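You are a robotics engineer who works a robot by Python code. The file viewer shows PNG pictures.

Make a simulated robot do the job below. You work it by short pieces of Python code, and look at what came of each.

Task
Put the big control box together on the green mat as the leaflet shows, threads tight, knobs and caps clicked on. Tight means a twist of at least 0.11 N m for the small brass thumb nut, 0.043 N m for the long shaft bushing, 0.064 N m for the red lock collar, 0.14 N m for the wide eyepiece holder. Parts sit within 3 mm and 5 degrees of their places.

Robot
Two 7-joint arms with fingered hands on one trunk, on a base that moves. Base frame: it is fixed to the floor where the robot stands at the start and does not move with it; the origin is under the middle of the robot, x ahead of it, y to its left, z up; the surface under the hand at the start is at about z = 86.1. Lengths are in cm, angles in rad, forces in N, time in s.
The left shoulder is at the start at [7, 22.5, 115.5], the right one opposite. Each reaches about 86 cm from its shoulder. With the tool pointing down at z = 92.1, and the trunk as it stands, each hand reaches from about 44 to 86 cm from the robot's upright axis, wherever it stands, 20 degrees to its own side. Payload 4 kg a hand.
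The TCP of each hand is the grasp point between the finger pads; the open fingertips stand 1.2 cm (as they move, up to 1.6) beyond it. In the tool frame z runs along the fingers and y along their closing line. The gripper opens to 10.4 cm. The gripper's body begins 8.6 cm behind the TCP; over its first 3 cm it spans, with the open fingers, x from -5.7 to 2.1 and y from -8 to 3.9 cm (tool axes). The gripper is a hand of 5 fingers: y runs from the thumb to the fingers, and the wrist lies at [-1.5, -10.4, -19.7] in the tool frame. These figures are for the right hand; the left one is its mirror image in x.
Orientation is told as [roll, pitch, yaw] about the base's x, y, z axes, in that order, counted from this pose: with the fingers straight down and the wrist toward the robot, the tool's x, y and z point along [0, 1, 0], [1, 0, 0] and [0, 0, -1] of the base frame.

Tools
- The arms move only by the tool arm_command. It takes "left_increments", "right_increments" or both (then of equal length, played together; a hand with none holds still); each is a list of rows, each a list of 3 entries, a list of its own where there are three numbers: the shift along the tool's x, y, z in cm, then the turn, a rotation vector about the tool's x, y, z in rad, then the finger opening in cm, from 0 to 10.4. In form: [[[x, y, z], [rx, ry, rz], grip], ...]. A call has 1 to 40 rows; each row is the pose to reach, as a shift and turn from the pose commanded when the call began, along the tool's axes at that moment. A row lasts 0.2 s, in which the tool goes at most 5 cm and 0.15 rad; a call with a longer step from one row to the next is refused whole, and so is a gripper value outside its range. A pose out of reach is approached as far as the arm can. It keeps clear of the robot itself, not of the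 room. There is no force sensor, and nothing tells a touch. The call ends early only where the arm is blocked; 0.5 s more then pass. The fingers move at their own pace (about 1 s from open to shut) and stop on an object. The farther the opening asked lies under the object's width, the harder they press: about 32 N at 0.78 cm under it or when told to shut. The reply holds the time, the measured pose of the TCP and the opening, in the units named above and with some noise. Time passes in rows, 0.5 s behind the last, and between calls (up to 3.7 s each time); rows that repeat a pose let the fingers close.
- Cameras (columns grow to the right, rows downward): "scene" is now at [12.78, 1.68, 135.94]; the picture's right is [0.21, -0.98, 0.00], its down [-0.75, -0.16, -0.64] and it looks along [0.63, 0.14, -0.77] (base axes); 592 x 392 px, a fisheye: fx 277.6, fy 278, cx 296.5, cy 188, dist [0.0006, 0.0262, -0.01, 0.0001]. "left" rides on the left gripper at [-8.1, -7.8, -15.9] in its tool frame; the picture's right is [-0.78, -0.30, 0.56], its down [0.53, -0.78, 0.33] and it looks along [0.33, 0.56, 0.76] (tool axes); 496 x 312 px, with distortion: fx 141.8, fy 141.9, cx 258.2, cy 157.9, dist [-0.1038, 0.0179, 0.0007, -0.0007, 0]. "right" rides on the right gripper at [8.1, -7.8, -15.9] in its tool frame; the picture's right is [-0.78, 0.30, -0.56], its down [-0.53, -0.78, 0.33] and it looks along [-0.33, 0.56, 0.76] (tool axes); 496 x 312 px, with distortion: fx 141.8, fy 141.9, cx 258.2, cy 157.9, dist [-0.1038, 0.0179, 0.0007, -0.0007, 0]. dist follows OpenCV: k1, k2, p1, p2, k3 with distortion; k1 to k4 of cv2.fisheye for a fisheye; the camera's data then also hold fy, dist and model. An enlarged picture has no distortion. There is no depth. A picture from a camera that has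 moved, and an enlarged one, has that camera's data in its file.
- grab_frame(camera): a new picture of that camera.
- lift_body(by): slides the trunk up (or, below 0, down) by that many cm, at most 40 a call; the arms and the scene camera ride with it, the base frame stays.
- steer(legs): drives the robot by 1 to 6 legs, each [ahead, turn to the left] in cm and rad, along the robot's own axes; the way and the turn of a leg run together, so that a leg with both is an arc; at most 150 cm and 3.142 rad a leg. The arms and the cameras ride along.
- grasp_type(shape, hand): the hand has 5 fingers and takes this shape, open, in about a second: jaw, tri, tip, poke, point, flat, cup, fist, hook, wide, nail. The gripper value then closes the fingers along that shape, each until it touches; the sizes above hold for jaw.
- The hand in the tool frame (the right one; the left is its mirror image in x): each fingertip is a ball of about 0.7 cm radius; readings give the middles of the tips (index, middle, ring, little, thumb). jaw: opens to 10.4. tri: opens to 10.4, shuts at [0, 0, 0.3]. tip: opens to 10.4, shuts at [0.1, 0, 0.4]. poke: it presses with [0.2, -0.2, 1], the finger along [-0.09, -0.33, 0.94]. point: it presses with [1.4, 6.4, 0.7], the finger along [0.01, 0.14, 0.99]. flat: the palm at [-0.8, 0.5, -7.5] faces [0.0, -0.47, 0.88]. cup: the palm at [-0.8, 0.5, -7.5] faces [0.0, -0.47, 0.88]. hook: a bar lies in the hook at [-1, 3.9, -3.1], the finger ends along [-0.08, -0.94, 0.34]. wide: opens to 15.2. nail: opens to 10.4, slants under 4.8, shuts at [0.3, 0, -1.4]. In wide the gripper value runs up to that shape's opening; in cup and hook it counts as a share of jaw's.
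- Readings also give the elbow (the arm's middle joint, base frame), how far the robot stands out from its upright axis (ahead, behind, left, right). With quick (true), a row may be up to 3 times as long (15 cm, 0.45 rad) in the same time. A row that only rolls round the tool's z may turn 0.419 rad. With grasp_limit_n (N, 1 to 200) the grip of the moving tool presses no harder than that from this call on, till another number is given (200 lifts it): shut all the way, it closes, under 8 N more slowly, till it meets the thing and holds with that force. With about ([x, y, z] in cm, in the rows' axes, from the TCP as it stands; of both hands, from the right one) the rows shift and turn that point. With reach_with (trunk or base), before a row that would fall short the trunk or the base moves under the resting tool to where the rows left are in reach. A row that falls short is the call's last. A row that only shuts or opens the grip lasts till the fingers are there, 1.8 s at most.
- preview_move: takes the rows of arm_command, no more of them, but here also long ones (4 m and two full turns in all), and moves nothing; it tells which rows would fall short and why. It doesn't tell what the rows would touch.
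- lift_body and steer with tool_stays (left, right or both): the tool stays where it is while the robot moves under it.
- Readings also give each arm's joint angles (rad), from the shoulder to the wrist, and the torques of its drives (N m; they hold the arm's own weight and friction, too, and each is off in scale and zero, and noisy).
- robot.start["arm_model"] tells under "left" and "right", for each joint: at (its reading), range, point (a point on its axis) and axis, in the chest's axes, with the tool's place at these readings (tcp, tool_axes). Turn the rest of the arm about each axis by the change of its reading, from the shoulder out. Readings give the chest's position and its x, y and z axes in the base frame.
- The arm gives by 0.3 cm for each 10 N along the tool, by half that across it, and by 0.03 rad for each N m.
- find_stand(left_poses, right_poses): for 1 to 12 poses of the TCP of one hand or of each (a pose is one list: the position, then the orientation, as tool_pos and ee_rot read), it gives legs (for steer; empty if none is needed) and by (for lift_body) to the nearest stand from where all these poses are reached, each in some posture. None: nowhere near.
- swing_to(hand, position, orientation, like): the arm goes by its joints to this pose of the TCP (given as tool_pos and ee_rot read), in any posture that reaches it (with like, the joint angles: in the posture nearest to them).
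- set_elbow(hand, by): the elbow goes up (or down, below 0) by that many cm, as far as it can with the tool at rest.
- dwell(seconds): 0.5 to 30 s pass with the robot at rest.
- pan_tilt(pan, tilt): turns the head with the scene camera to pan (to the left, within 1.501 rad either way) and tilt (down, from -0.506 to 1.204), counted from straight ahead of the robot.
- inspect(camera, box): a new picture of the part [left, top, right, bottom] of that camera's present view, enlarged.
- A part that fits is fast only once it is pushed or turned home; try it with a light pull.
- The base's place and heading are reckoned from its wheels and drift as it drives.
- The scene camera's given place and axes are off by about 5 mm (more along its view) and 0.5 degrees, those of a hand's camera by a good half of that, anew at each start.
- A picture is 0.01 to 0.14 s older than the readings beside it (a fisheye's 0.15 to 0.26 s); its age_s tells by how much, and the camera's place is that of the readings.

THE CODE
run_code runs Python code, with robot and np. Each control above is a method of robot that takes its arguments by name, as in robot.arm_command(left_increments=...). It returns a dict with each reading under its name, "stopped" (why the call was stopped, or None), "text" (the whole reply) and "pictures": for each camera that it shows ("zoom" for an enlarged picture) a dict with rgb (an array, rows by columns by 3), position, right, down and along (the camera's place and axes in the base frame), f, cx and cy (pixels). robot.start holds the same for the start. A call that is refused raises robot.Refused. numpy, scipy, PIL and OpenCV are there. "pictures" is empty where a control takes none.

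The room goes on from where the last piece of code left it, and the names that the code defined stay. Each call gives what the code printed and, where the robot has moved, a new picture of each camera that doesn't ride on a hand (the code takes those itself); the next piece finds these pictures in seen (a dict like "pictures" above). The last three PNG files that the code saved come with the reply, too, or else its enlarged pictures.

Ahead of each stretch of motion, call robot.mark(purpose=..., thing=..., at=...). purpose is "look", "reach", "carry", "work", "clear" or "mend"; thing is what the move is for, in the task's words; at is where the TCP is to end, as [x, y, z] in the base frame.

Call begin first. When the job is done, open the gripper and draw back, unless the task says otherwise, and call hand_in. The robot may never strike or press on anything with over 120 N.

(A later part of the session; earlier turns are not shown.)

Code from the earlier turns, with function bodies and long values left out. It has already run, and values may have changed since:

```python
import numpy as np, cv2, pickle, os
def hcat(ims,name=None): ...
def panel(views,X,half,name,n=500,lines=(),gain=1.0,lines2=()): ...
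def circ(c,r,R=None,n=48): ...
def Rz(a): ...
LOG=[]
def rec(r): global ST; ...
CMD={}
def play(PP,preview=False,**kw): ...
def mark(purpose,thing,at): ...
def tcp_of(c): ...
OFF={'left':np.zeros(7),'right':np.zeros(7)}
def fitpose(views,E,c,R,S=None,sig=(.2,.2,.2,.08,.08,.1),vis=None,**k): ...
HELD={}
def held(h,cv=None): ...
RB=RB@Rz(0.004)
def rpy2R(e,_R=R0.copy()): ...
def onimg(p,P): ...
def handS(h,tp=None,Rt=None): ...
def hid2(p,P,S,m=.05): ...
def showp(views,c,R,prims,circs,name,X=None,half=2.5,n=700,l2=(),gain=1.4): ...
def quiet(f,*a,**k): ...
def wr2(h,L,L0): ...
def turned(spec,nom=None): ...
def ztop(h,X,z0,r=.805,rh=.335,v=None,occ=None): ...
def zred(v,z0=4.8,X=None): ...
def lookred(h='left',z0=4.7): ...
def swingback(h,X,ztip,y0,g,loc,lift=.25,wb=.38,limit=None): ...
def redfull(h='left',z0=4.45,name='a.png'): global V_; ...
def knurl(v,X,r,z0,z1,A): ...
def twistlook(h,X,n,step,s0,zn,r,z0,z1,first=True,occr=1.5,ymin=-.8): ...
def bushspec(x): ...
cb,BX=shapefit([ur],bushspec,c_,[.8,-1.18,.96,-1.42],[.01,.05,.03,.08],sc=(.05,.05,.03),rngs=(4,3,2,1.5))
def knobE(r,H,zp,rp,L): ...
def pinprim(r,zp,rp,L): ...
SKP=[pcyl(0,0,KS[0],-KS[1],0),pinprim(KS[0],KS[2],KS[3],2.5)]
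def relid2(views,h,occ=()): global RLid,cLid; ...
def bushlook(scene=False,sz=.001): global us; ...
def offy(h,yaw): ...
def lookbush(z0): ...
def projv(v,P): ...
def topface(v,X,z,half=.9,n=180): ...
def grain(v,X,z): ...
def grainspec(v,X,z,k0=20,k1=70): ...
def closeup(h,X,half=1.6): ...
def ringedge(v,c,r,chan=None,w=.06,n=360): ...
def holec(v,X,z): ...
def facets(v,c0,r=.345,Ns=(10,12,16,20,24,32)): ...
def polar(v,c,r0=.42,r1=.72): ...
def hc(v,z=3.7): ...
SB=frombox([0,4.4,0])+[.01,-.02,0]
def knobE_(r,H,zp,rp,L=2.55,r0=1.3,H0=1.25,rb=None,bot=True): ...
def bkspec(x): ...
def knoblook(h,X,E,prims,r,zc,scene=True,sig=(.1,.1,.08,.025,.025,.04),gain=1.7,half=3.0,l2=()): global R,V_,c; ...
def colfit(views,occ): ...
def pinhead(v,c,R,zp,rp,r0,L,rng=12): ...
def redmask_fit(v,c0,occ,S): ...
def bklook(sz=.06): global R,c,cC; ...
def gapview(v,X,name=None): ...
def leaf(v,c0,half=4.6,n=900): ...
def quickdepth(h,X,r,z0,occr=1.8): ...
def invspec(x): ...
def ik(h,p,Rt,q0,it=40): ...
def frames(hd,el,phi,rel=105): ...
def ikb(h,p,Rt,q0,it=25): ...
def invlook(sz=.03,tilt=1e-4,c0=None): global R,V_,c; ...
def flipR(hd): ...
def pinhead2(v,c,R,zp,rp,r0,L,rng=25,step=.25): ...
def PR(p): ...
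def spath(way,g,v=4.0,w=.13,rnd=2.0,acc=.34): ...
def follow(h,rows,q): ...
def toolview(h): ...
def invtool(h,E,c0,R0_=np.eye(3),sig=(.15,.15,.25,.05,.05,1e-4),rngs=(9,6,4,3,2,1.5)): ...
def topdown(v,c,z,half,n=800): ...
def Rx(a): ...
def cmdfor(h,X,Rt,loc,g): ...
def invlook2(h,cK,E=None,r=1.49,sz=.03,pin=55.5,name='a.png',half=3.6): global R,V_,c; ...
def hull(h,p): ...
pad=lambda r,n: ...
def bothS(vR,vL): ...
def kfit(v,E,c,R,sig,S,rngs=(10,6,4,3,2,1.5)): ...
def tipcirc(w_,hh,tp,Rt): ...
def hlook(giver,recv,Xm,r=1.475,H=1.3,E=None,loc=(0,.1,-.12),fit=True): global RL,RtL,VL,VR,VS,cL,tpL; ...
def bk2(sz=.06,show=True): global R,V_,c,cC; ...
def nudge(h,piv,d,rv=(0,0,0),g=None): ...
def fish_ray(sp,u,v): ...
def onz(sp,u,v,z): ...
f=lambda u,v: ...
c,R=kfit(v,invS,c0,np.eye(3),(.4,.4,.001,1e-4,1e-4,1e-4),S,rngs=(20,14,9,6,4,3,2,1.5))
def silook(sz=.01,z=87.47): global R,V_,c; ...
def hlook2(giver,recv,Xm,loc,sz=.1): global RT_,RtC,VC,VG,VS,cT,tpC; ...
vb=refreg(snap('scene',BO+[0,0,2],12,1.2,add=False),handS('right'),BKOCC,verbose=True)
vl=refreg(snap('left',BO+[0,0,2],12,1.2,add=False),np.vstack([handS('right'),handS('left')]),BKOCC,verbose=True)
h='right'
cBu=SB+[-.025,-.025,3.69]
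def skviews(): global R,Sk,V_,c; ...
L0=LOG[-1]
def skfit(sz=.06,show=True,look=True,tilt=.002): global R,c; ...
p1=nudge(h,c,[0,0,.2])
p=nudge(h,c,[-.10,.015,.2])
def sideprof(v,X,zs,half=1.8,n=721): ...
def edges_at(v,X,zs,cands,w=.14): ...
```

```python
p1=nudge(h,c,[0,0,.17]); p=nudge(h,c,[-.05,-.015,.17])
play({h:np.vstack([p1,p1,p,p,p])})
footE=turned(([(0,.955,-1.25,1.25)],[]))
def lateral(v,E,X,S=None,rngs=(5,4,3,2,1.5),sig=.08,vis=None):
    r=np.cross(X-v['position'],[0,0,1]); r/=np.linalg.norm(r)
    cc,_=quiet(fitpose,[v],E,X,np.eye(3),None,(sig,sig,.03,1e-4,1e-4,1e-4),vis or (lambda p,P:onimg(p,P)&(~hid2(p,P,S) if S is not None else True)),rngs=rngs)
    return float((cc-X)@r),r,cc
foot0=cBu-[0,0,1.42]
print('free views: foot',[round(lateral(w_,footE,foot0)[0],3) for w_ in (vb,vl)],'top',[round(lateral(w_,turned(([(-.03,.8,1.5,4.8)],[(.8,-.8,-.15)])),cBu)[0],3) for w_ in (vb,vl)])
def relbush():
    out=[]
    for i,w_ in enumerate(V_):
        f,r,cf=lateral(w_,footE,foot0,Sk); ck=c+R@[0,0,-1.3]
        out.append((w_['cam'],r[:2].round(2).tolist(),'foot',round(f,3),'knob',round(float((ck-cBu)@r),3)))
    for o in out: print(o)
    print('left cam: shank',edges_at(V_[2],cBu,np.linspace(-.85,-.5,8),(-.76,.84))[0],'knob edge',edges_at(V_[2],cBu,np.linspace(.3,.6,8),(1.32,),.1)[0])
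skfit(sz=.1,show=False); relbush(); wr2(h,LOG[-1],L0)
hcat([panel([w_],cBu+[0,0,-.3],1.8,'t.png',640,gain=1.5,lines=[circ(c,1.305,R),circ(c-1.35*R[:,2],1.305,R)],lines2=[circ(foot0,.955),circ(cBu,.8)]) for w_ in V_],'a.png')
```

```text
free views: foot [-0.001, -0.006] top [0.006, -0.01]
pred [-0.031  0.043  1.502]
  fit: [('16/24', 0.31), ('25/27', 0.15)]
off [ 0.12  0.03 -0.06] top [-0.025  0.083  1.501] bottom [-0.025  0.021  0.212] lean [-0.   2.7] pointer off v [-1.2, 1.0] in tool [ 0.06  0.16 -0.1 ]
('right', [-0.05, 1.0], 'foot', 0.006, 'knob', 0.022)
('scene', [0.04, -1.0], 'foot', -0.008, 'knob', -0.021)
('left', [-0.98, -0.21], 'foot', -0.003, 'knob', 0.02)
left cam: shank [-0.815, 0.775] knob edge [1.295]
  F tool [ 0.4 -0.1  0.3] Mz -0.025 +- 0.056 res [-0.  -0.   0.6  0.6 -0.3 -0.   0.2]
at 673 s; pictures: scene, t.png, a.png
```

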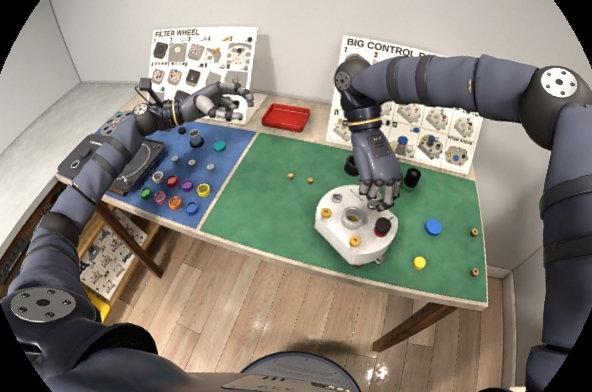

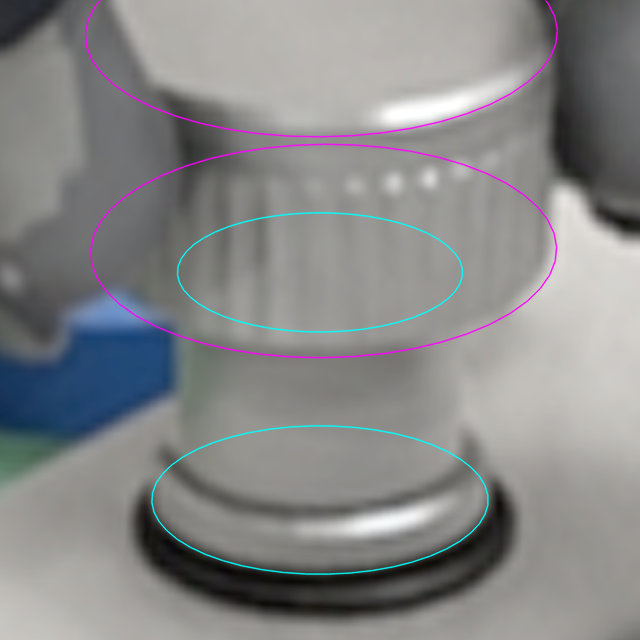

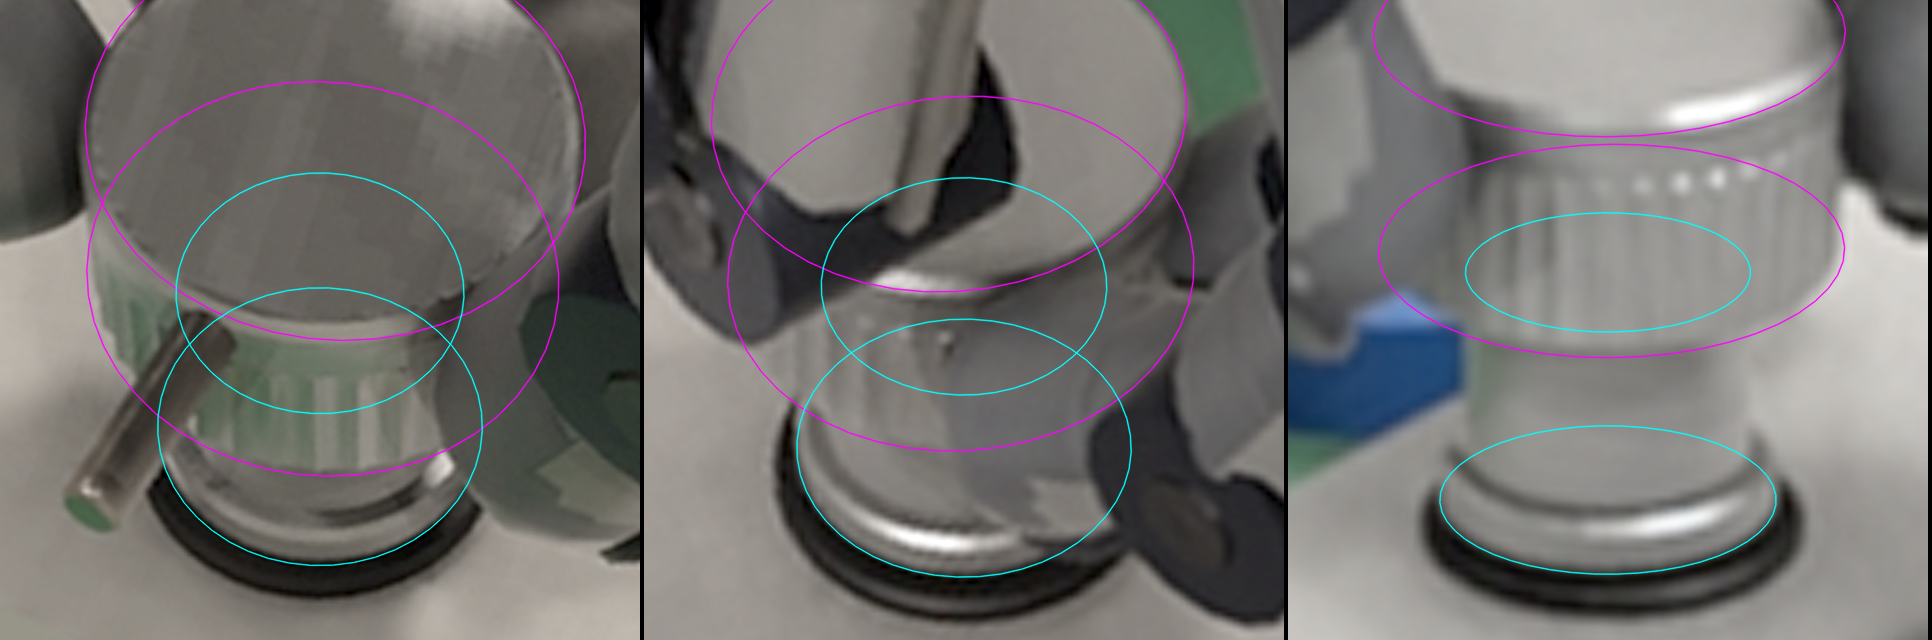

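```python
def skfit2(show=True):
    global c,R
    skviews(); c,R=held(h,V_[0]); pr=c-cBu
    S2=handS(h,*tcp_of(V_[0])); vis=lambda p,P:onimg(p,P)&(~hid2(p,P,Sk) if p['cam']==h else ~hid2(p,P,S2))
    Et=turned(([(-.04,1.305,1.4,4.9)],[])); c,R=quiet(fitpose,[V_[0],V_[2]],Et,c,R,None,(.05,.05,.08,1e-5,1e-5,1e-5),vis,rngs=(4,3,2,1.5))
    f=[lateral(w_,footE,foot0,Sk)[0] for w_ in V_]; tp,Rt=tcp_of(V_[0])
    ke=edges_at(V_[2],np.r_[cBu[:2],c[2]-1.4],np.linspace(.35,.75,8),(1.32,),.1)[0]
    print('pred',pr.round(3),'top',(c-cBu).round(3),'| bushing y %.3f %.3f x %.3f'%(f[0],-f[1],-f[2]),'| knob x by edge %.3f'%(1.305-ke[0]),'in tool',(Rt.T@(c-tp)).round(2),'off',OFF[h][:3].round(2))
    if show: hcat([panel([w_],cBu+[0,0,0],2.1,'t.png',640,gain=1.4,lines=[circ(c,1.305,R),circ(c-1.35*R[:,2],1.305,R)],lines2=[circ(foot0,.955)]) for w_ in V_],'a.png')
skfit2(False)
p=nudge(h,c,[0,-.02,-.11]); play({h:np.array([p,p,p])}); skfit2(); wr2(h,LOG[-1],L0)
```

```text
pred [-0.031  0.044  1.502] top [0.    0.046 1.539] | bushing y 0.006 0.007 x 0.002 | knob x by edge 0.040 in tool [ 0.1   0.17 -0.14] off [ 0.12  0.03 -0.06]
pred [-0.055 -0.109  1.495] top [-0.031 -0.104  1.522] | bushing y -0.001 0.005 x 0.004 | knob x by edge -0.020 in tool [ 0.09  0.17 -0.13] off [ 0.1  -0.1   0.05]
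  F tool [ 0.1 -0.2  0.7] Mz 0.019 +- 0.056 res [ 0.7  1.1  0.5  1.2 -0.2 -0.2  0.1]
at 673 s; pictures: scene, t.png, a.png
```

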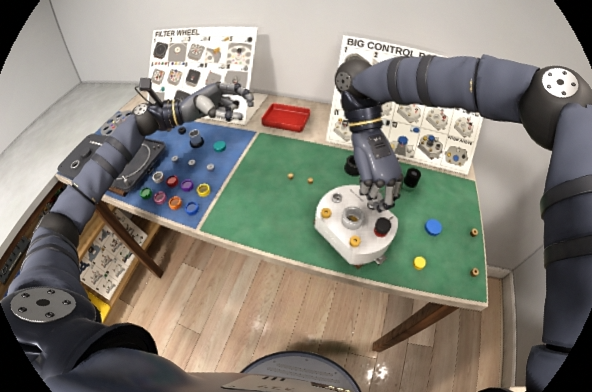

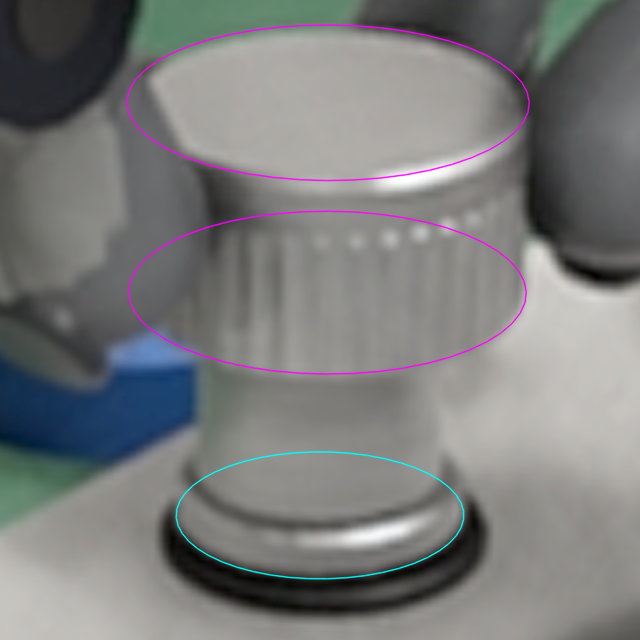

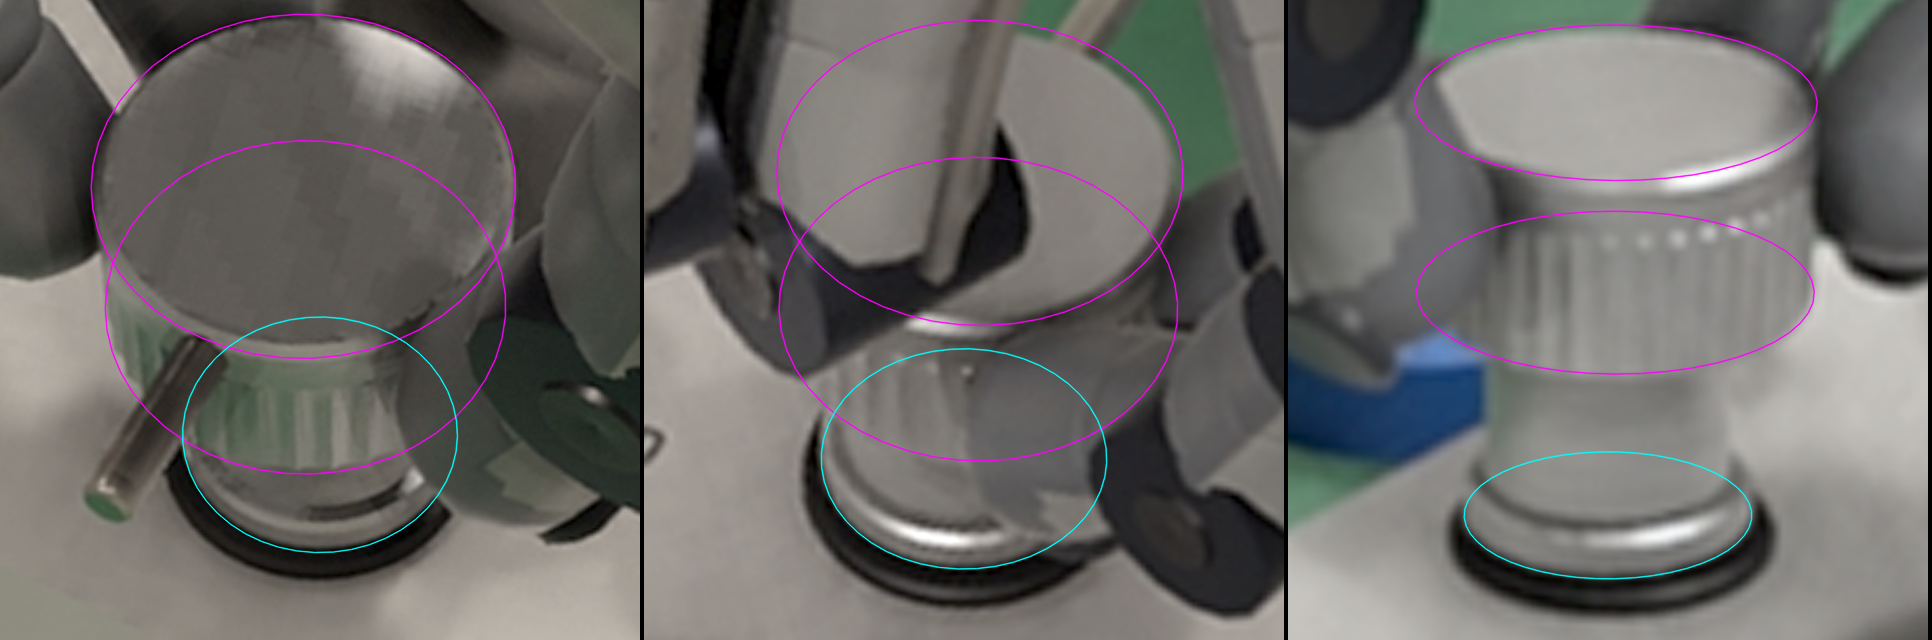

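```python
def nominal(h): return CMD[h][:3]+rpy2R(CMD[h][3:6])@HELD[h][0]
def atnom(h,X): p=CMD[h].copy(); p[:3]+=X-nominal(h); return p
pa=atnom(h,cBu+[-.065,.032,2.0]); pb=atnom(h,cBu+[-.065,.032,1.58])
play({h:np.vstack([pa,pa,spath([PR(pa),PR(pb)],pa[6],v=.15),pb])}); skfit2(); L0=LOG[-1]
```

```text
pred [0.095 0.018 1.501] top [0.119 0.026 1.529] | bushing y 0.013 0.007 x 0.000 | knob x by edge 0.080 in tool [ 0.09  0.17 -0.13] off [ 0.16 -0.01 -0.08]
at 675 s; pictures: scene, t.png, a.png
```

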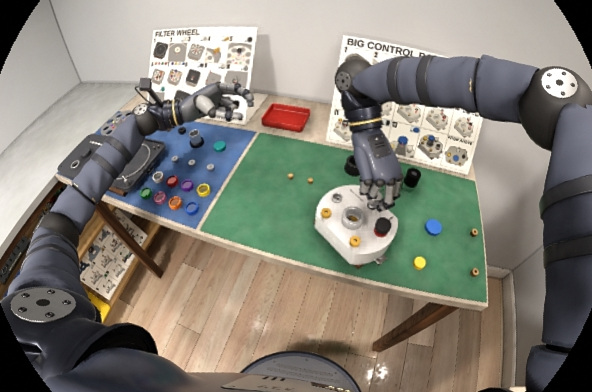

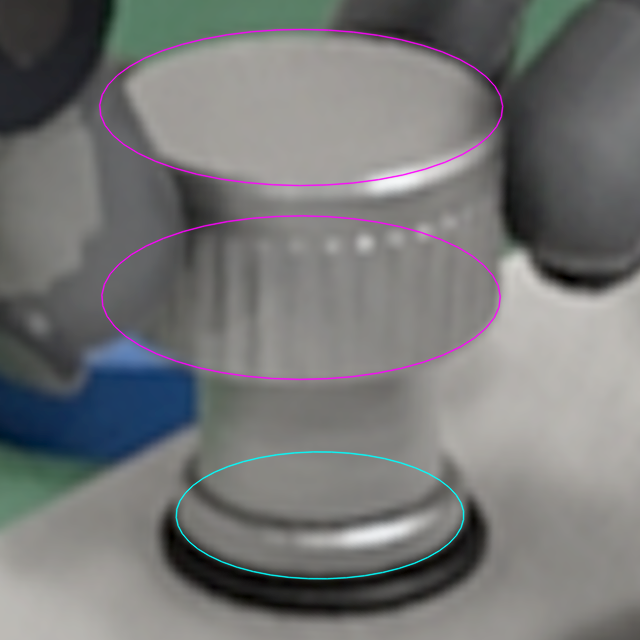

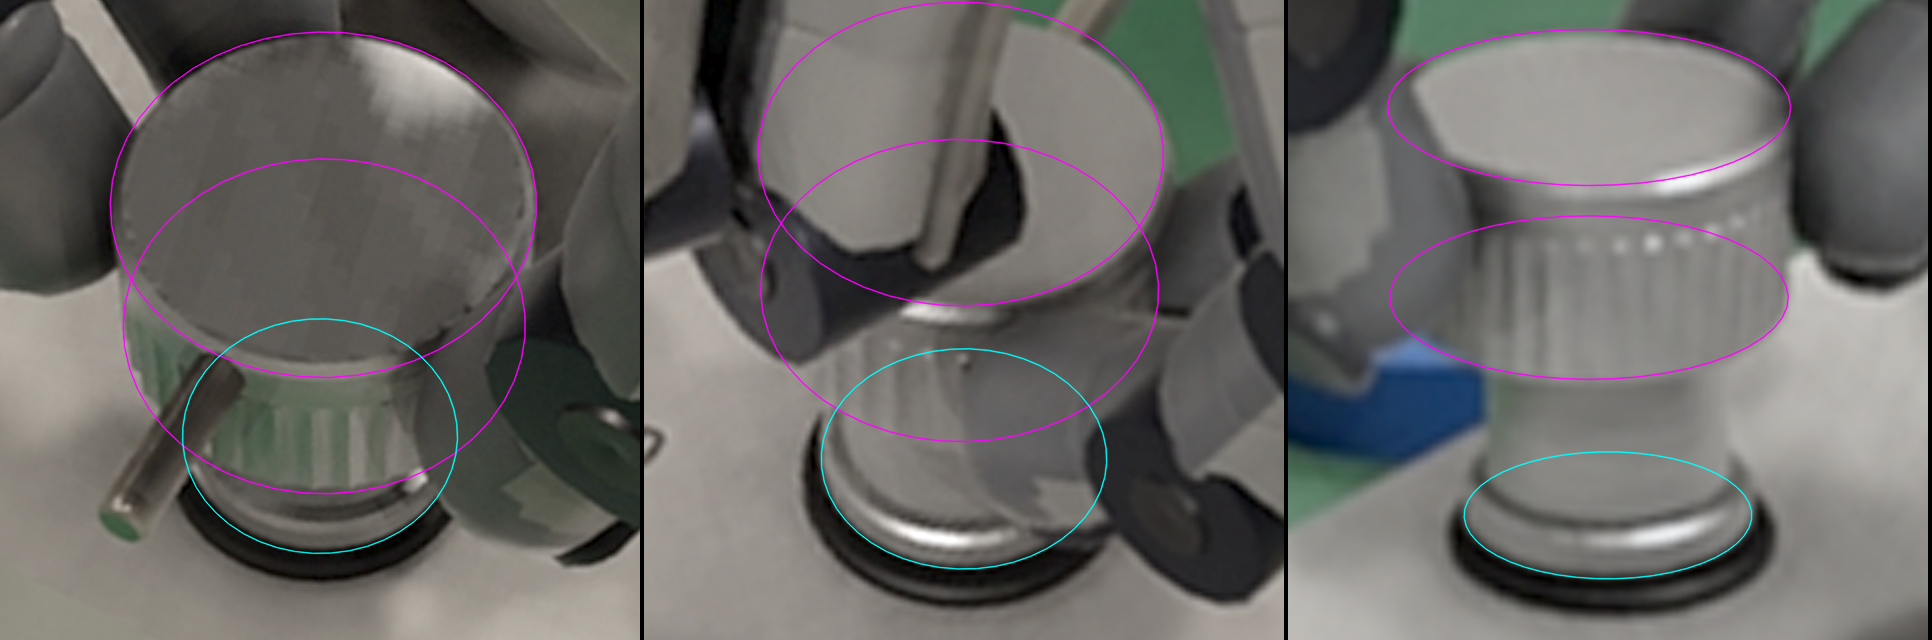

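```python
rec(robot.dwell(seconds=1.0)); skfit2(); print(ST['right_tool_pos'],ST['chest position'],CMD[h][:3])
```

```text
pred [0.083 0.039 1.494] top [0.105 0.046 1.521] | bushing y 0.015 0.004 x 0.003 | knob x by edge 0.080 in tool [ 0.09  0.17 -0.13] off [ 0.15  0.01 -0.09]
[51.42, 6.38, 95.21] [2.99, 0.44, 115.15] [51.48   6.299 95.288]
at 676 s; pictures: scene, t.png, a.png
```

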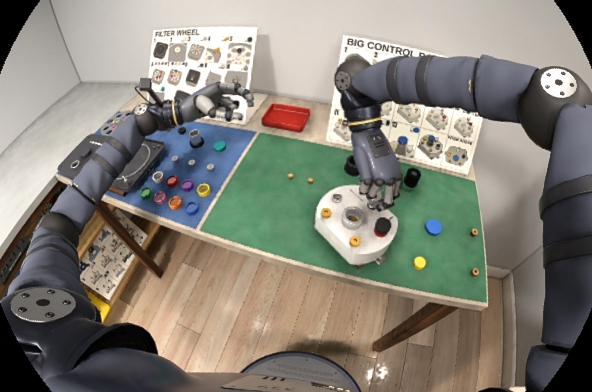

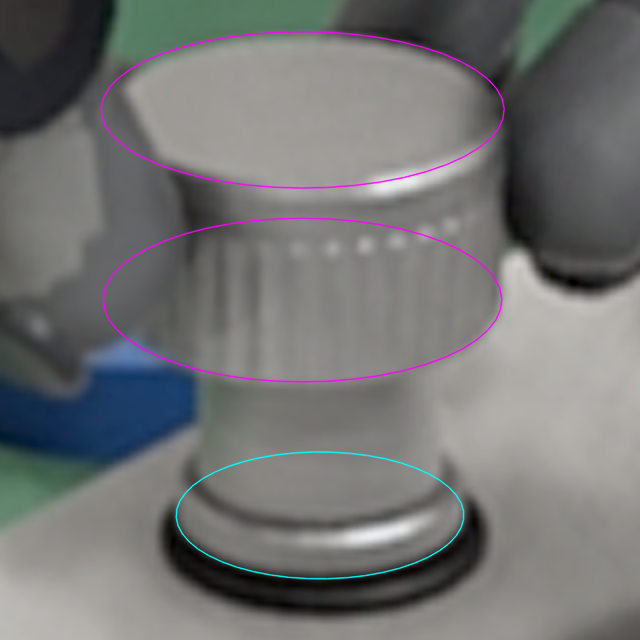

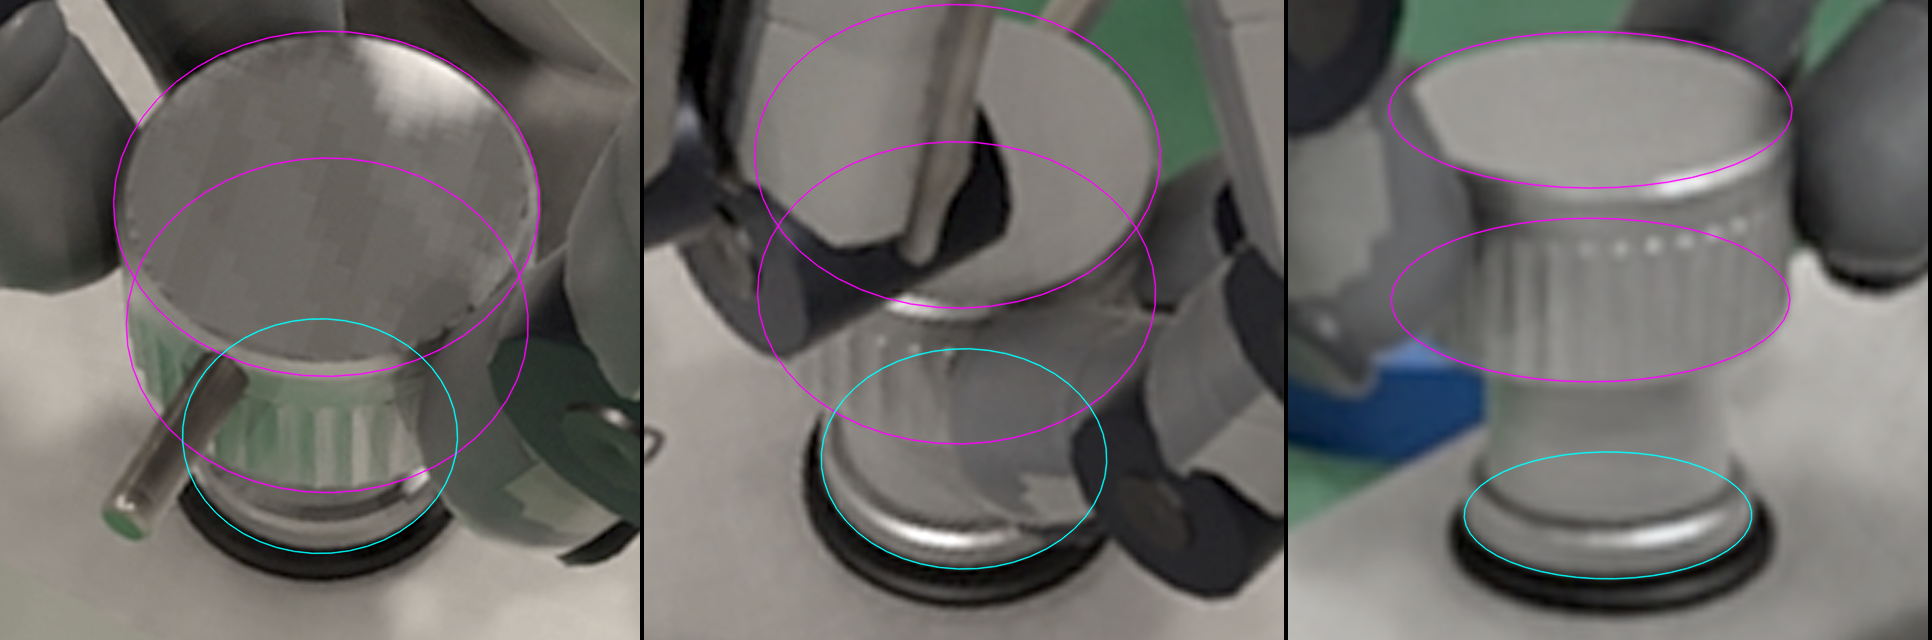

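```python
p=nudge(h,c,[-.075,-.025,-.05]); pm=(CMD[h]+p)/2; play({h:np.array([pm,p,p,p,p])}); skfit2(); wr2(h,LOG[-1],L0)
```

```text
pred [0.011 0.008 1.478] top [0.032 0.01  1.505] | bushing y 0.000 0.007 x 0.002 | knob x by edge 0.080 in tool [ 0.09  0.17 -0.13] off [ 0.15  0.   -0.05]
  F tool [0.3 0.9 1.5] Mz 0.018 +- 0.056 res [-2.  -0.4  1.  -0.7 -0.3  0.3  0.1]
at 677 s; pictures: scene, t.png, a.png
```

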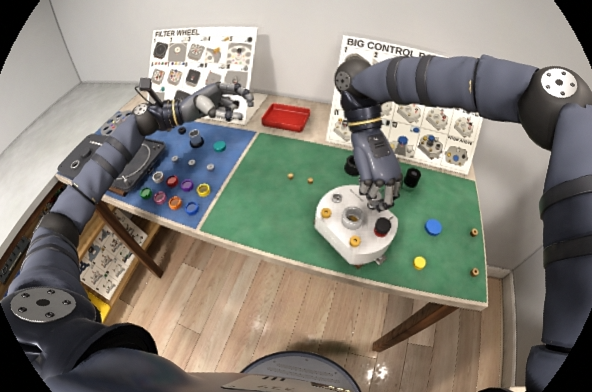

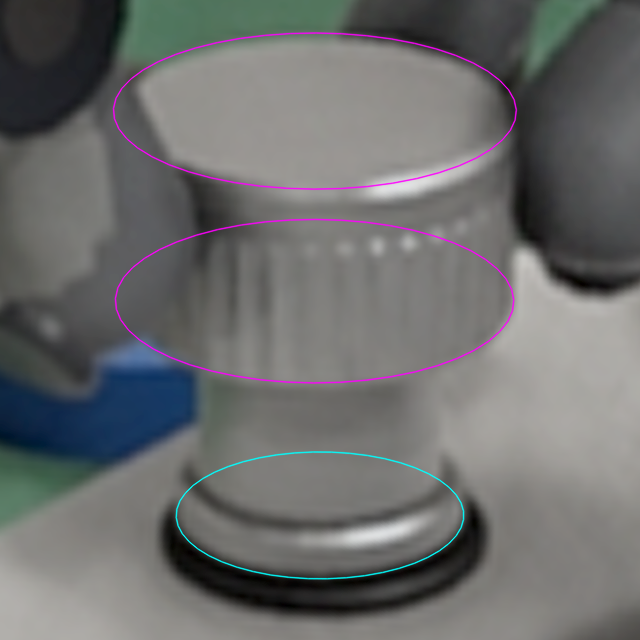

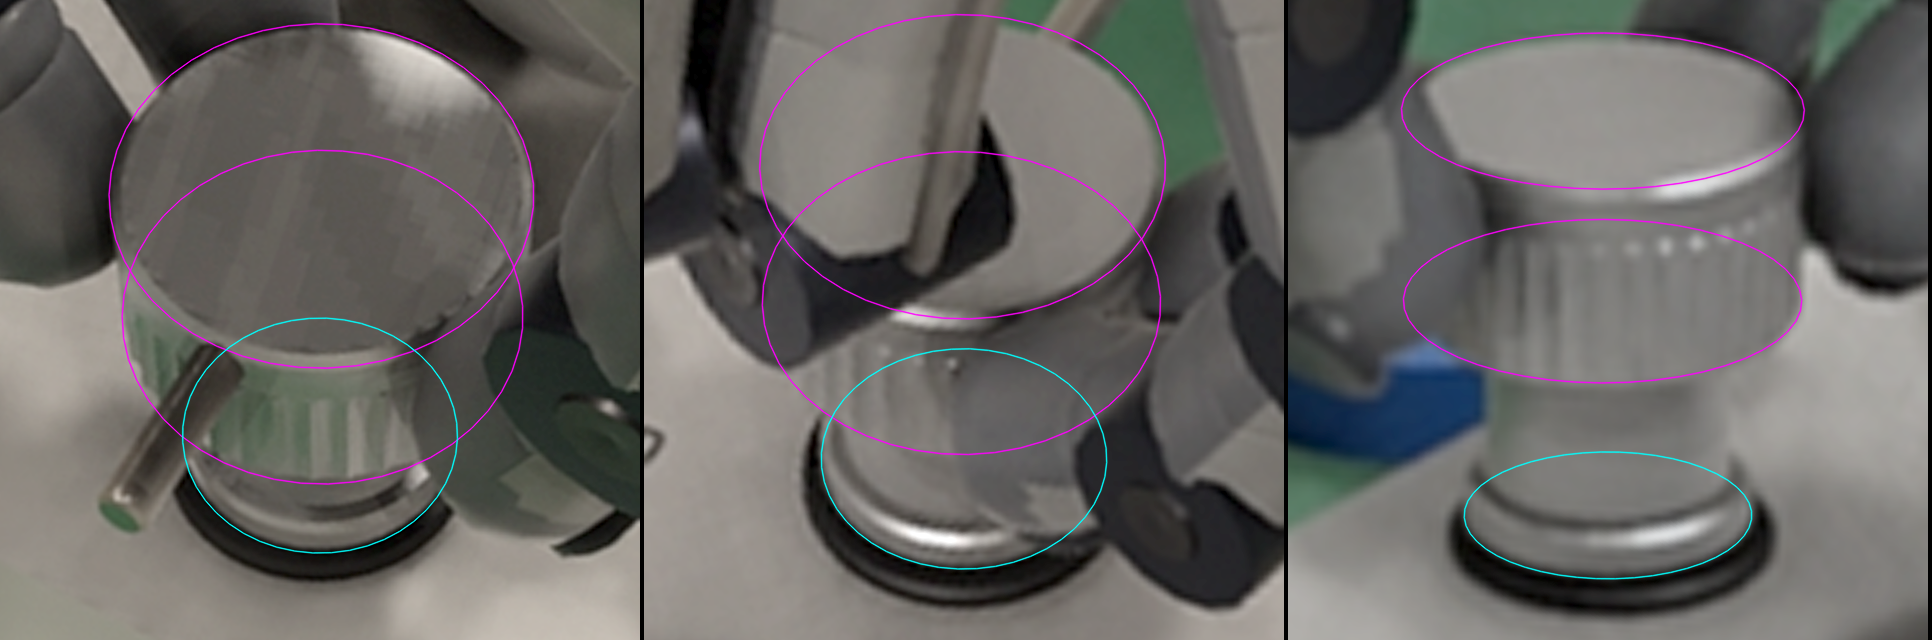

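```python
p1=nudge(h,c,[-.03,-.005,-.06]); p=nudge(h,c,[-.035,-.005,-.30])
rows=np.array([p1]+[p1+(p-p1)*k for k in (.2,.4,.6,.8,1,1)]); play({h:rows}); skfit2(); wr2(h,LOG[-1],L0)
```

```text
pred [-0.036 -0.015  1.156] top [-0.09  -0.07   1.142] | bushing y -0.001 -0.016 x -0.040 | knob x by edge -0.110 in tool [ 0.08  0.27 -0.09] off [ 0.14 -0.02 -0.07]
  F tool [-0.   0.4  0.5] Mz 0.032 +- 0.056 res [-1.5  0.1  0.8 -0.4 -0.2  0.2  0. ]
at 679 s; pictures: scene, t.png, a.png
```

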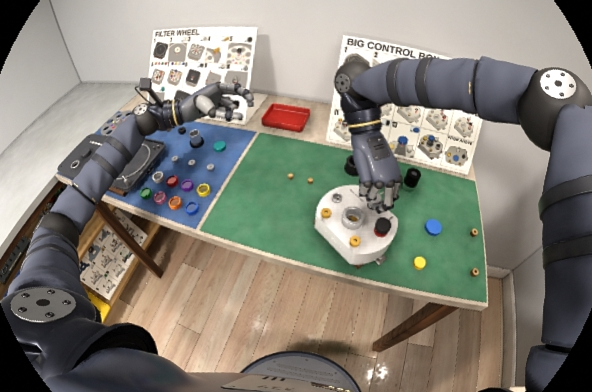

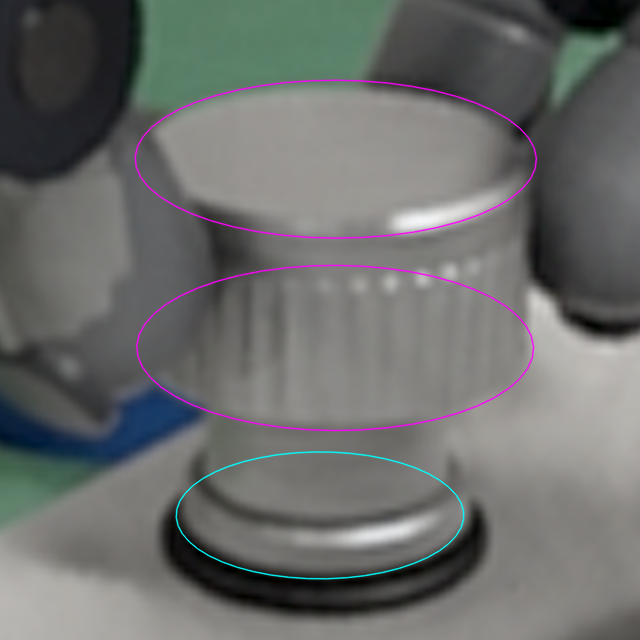

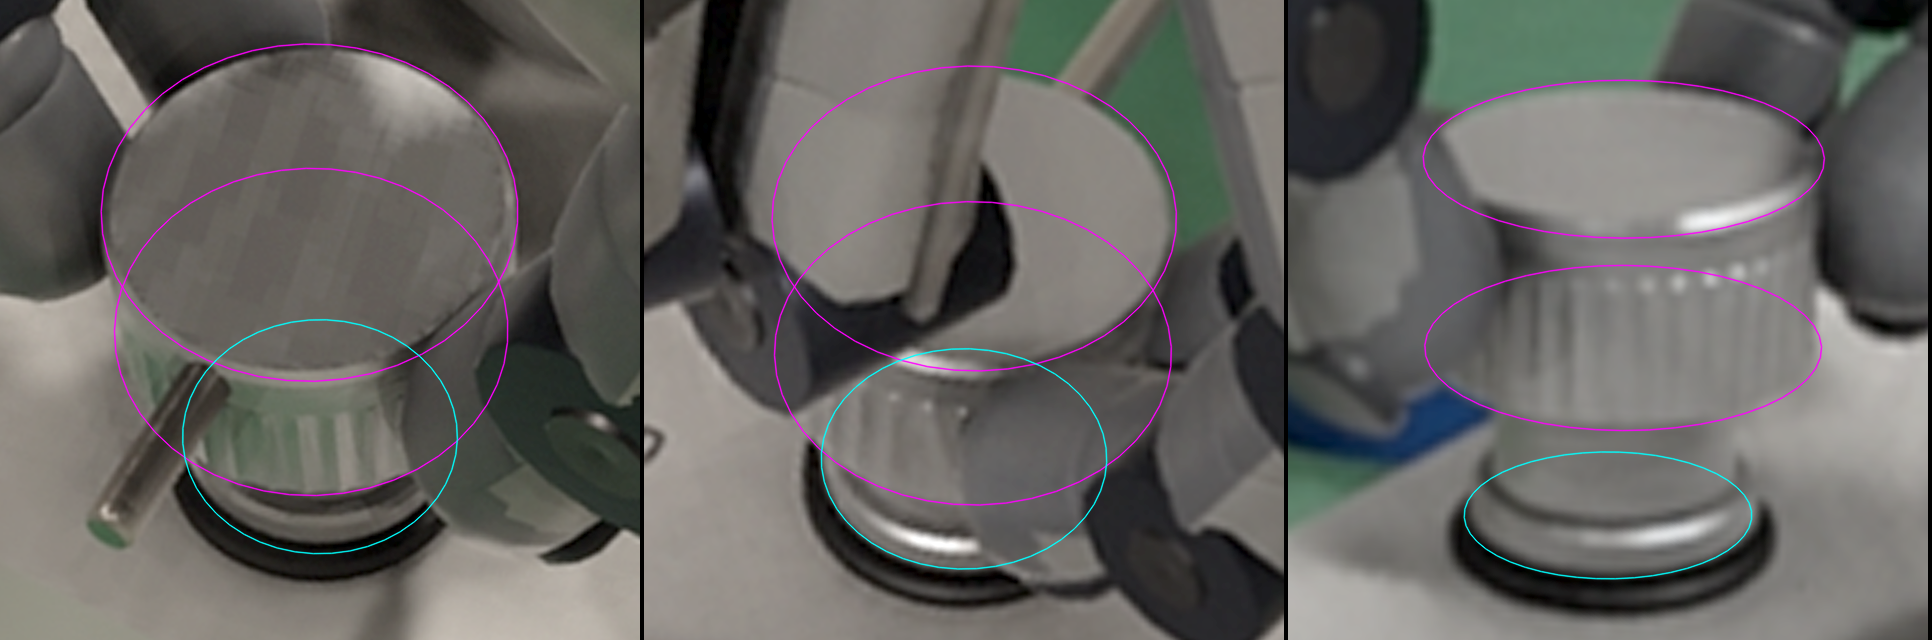

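```python
p=nudge(h,c,[.05,.03,-.5]); play({h:np.vstack([spath([PR(CMD[h]),PR(p)],p[6],v=.15),p,p])}); skfit2(False); wr2(h,LOG[-1],L0)
def pointer(views):
    out=[]
    for w_ in views:
        Rq,s1,s2=pinhead2(w_,c,RB@Rz(np.pi/2),-.2,.125,1.305,2.5,rng=10); n=RB.T@Rq[:,0]; out.append(float(round(np.degrees(np.arctan2(n[1],n[0]))-90,1)))
    print('pointer off v',out)
pointer(V_[:2]); showp(V_,c,RB@Rz(np.pi/2),SKP,[(0,1.3)],'a.png',cBu+[0,0,.1],2.8,n=650,gain=1.3,l2=[circ(foot0,.955)]); print(ST['right_fingertips'],ST['right_finger_gap'])
```

```text
pred [0.008 0.024 0.659] top [0.047 0.018 0.664] | bushing y 0.010 0.013 x 0.006 | knob x by edge 0.055 in tool [ 0.11  0.17 -0.11] off [ 0.13 -0.01 -0.07]
  F tool [-0.4  0.1  1.7] Mz 0.073 +- 0.056 res [-1.7 -0.7 -0.  -1.7  0.2  0.3 -0.2]
pointer off v [-0.8, 1.5]
[[0.95, 1.76, 0.33], [-0.85, 1.77, 0.36], [-2.51, -0.48, -6.41], [-3.69, -0.61, -6.88], [0.05, -1.82, 0.36]] 2.19
at 681 s; pictures: scene, a.png
```

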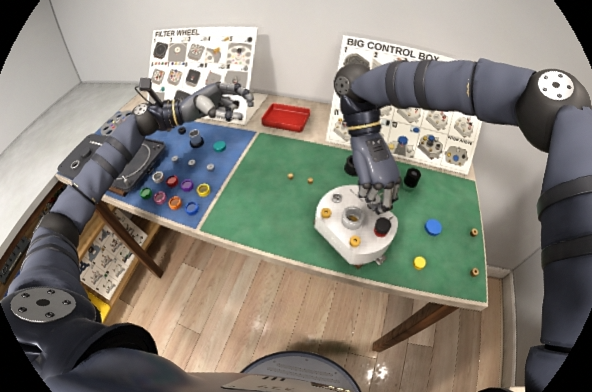

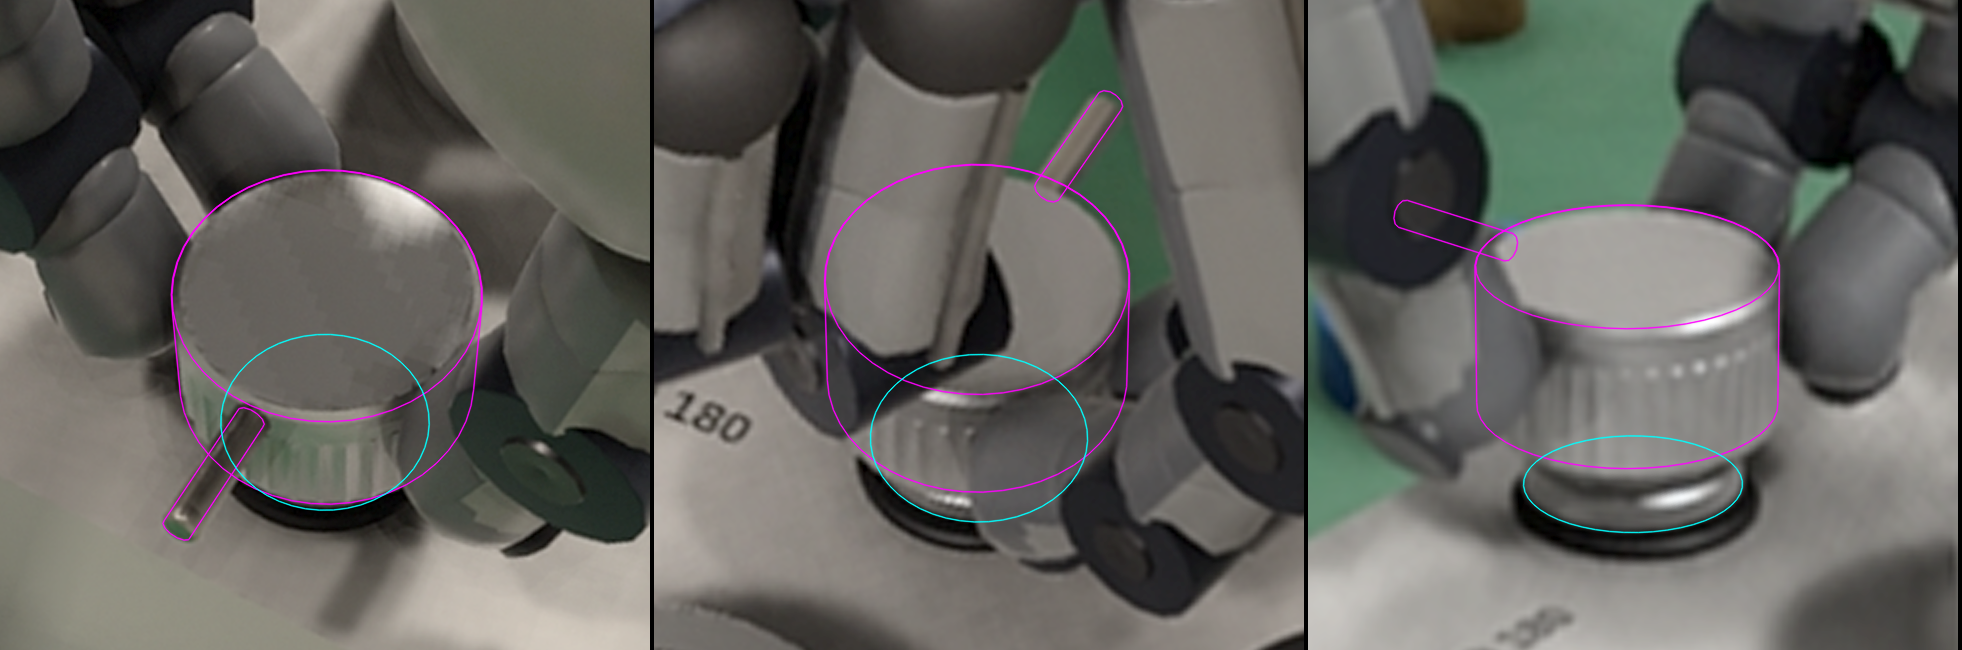

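```python
L1=LOG[-1]; p=nudge(h,c,[-.02,0,-.33]); mark('work','silver knob',p[:3])
play({h:np.vstack([CMD[h],CMD[h],spath([PR(CMD[h]),PR(p)],p[6],v=.12),p,p])},grasp_limit_n=13)
skfit2(False); wr2(h,LOG[-1],L0); Va=list(V_); pointer(V_[:2]); print(ST['right_fingertips'],ST['right_finger_gap'])
showp(V_,c,RB@Rz(np.pi/2),SKP,[(0,1.3)],'a.png',cBu+[0,0,.1],2.8,n=650,gain=1.3,l2=[circ(foot0,.955)])
```

```text
pred [-0.056 -0.004  0.446] top [-0.006  0.001  0.509] | bushing y -0.012 0.177 x -0.035 | knob x by edge -0.030 in tool [ 0.11  0.15 -0.16] off [ 0.09 -0.04  0.05]
  F tool [-0.5  0.1  2.8] Mz 0.068 +- 0.056 res [-1.4  0.4  0.6 -0.6 -0.   0.2 -0. ]
pointer off v [0.5, 4.5]
[[0.86, 1.72, 0.45], [-0.77, 1.75, 0.36], [-2.58, -0.44, -6.52], [-3.7, -0.49, -6.98], [-0.04, -1.69, 0.23]] 1.99
at 683 s; pictures: scene, a.png
```

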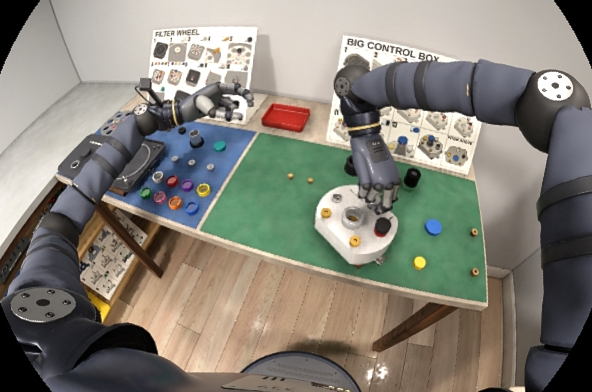

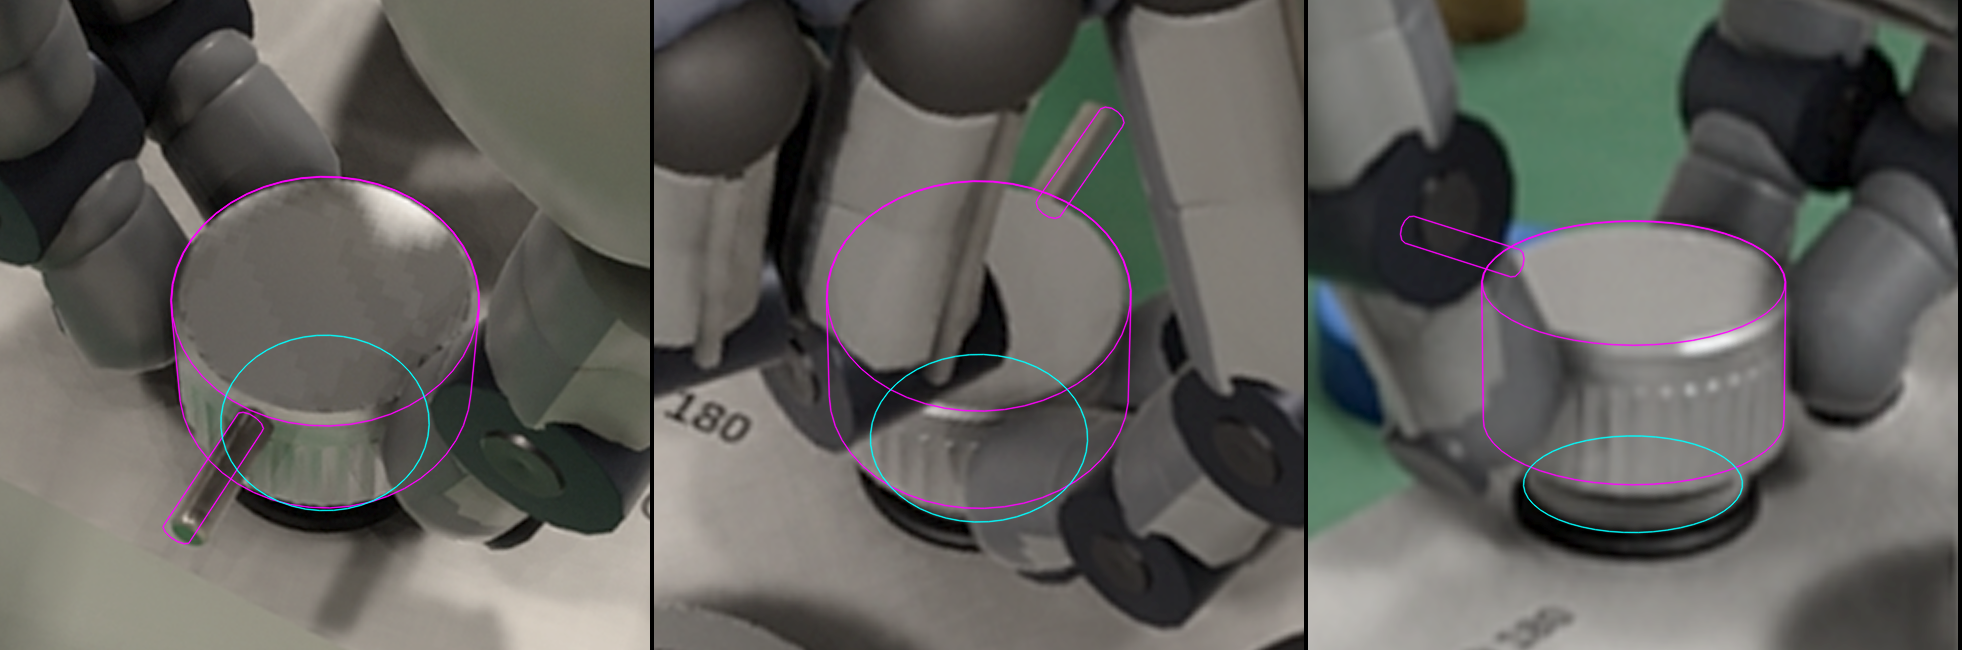

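```python
p1=nudge(h,c,[0,0,0],[0,0,-2.0]); p=nudge(h,c,[0.01,0,-.2],[0,0,-2.0])
play({h:np.vstack([p1,p1,(p1+p)/2,p,p,p])})
skfit2(False); wr2(h,LOG[-1],L0); Vp=list(V_); pointer(V_[:2]); print(ST['right_fingertips'],ST['right_finger_gap'])
showp(V_,c,RB@Rz(np.pi/2),SKP,[(0,1.3)],'a.png',cBu+[0,0,.1],2.8,n=650,gain=1.3,l2=[circ(foot0,.955)])
```

```text
pred [-0.054 -0.008  0.342] top [0.003 0.004 0.504] | bushing y -0.073 0.148 x -0.012 | knob x by edge 0.030 in tool [ 0.11  0.14 -0.26] off [ 0.08 -0.04  0.14]
  F tool [-0.4  0.3  4.2] Mz 0.015 +- 0.056 res [-1.1  0.2  0.4 -0.5 -0.   0.2 -0. ]
pointer off v [1.5, 2.2]
[[0.86, 1.72, 0.45], [-0.89, 1.62, 0.33], [-2.58, -0.44, -6.52], [-3.7, -0.49, -6.98], [0.02, -1.54, 0.21]] 2.1
at 684 s; pictures: scene, a.png
```

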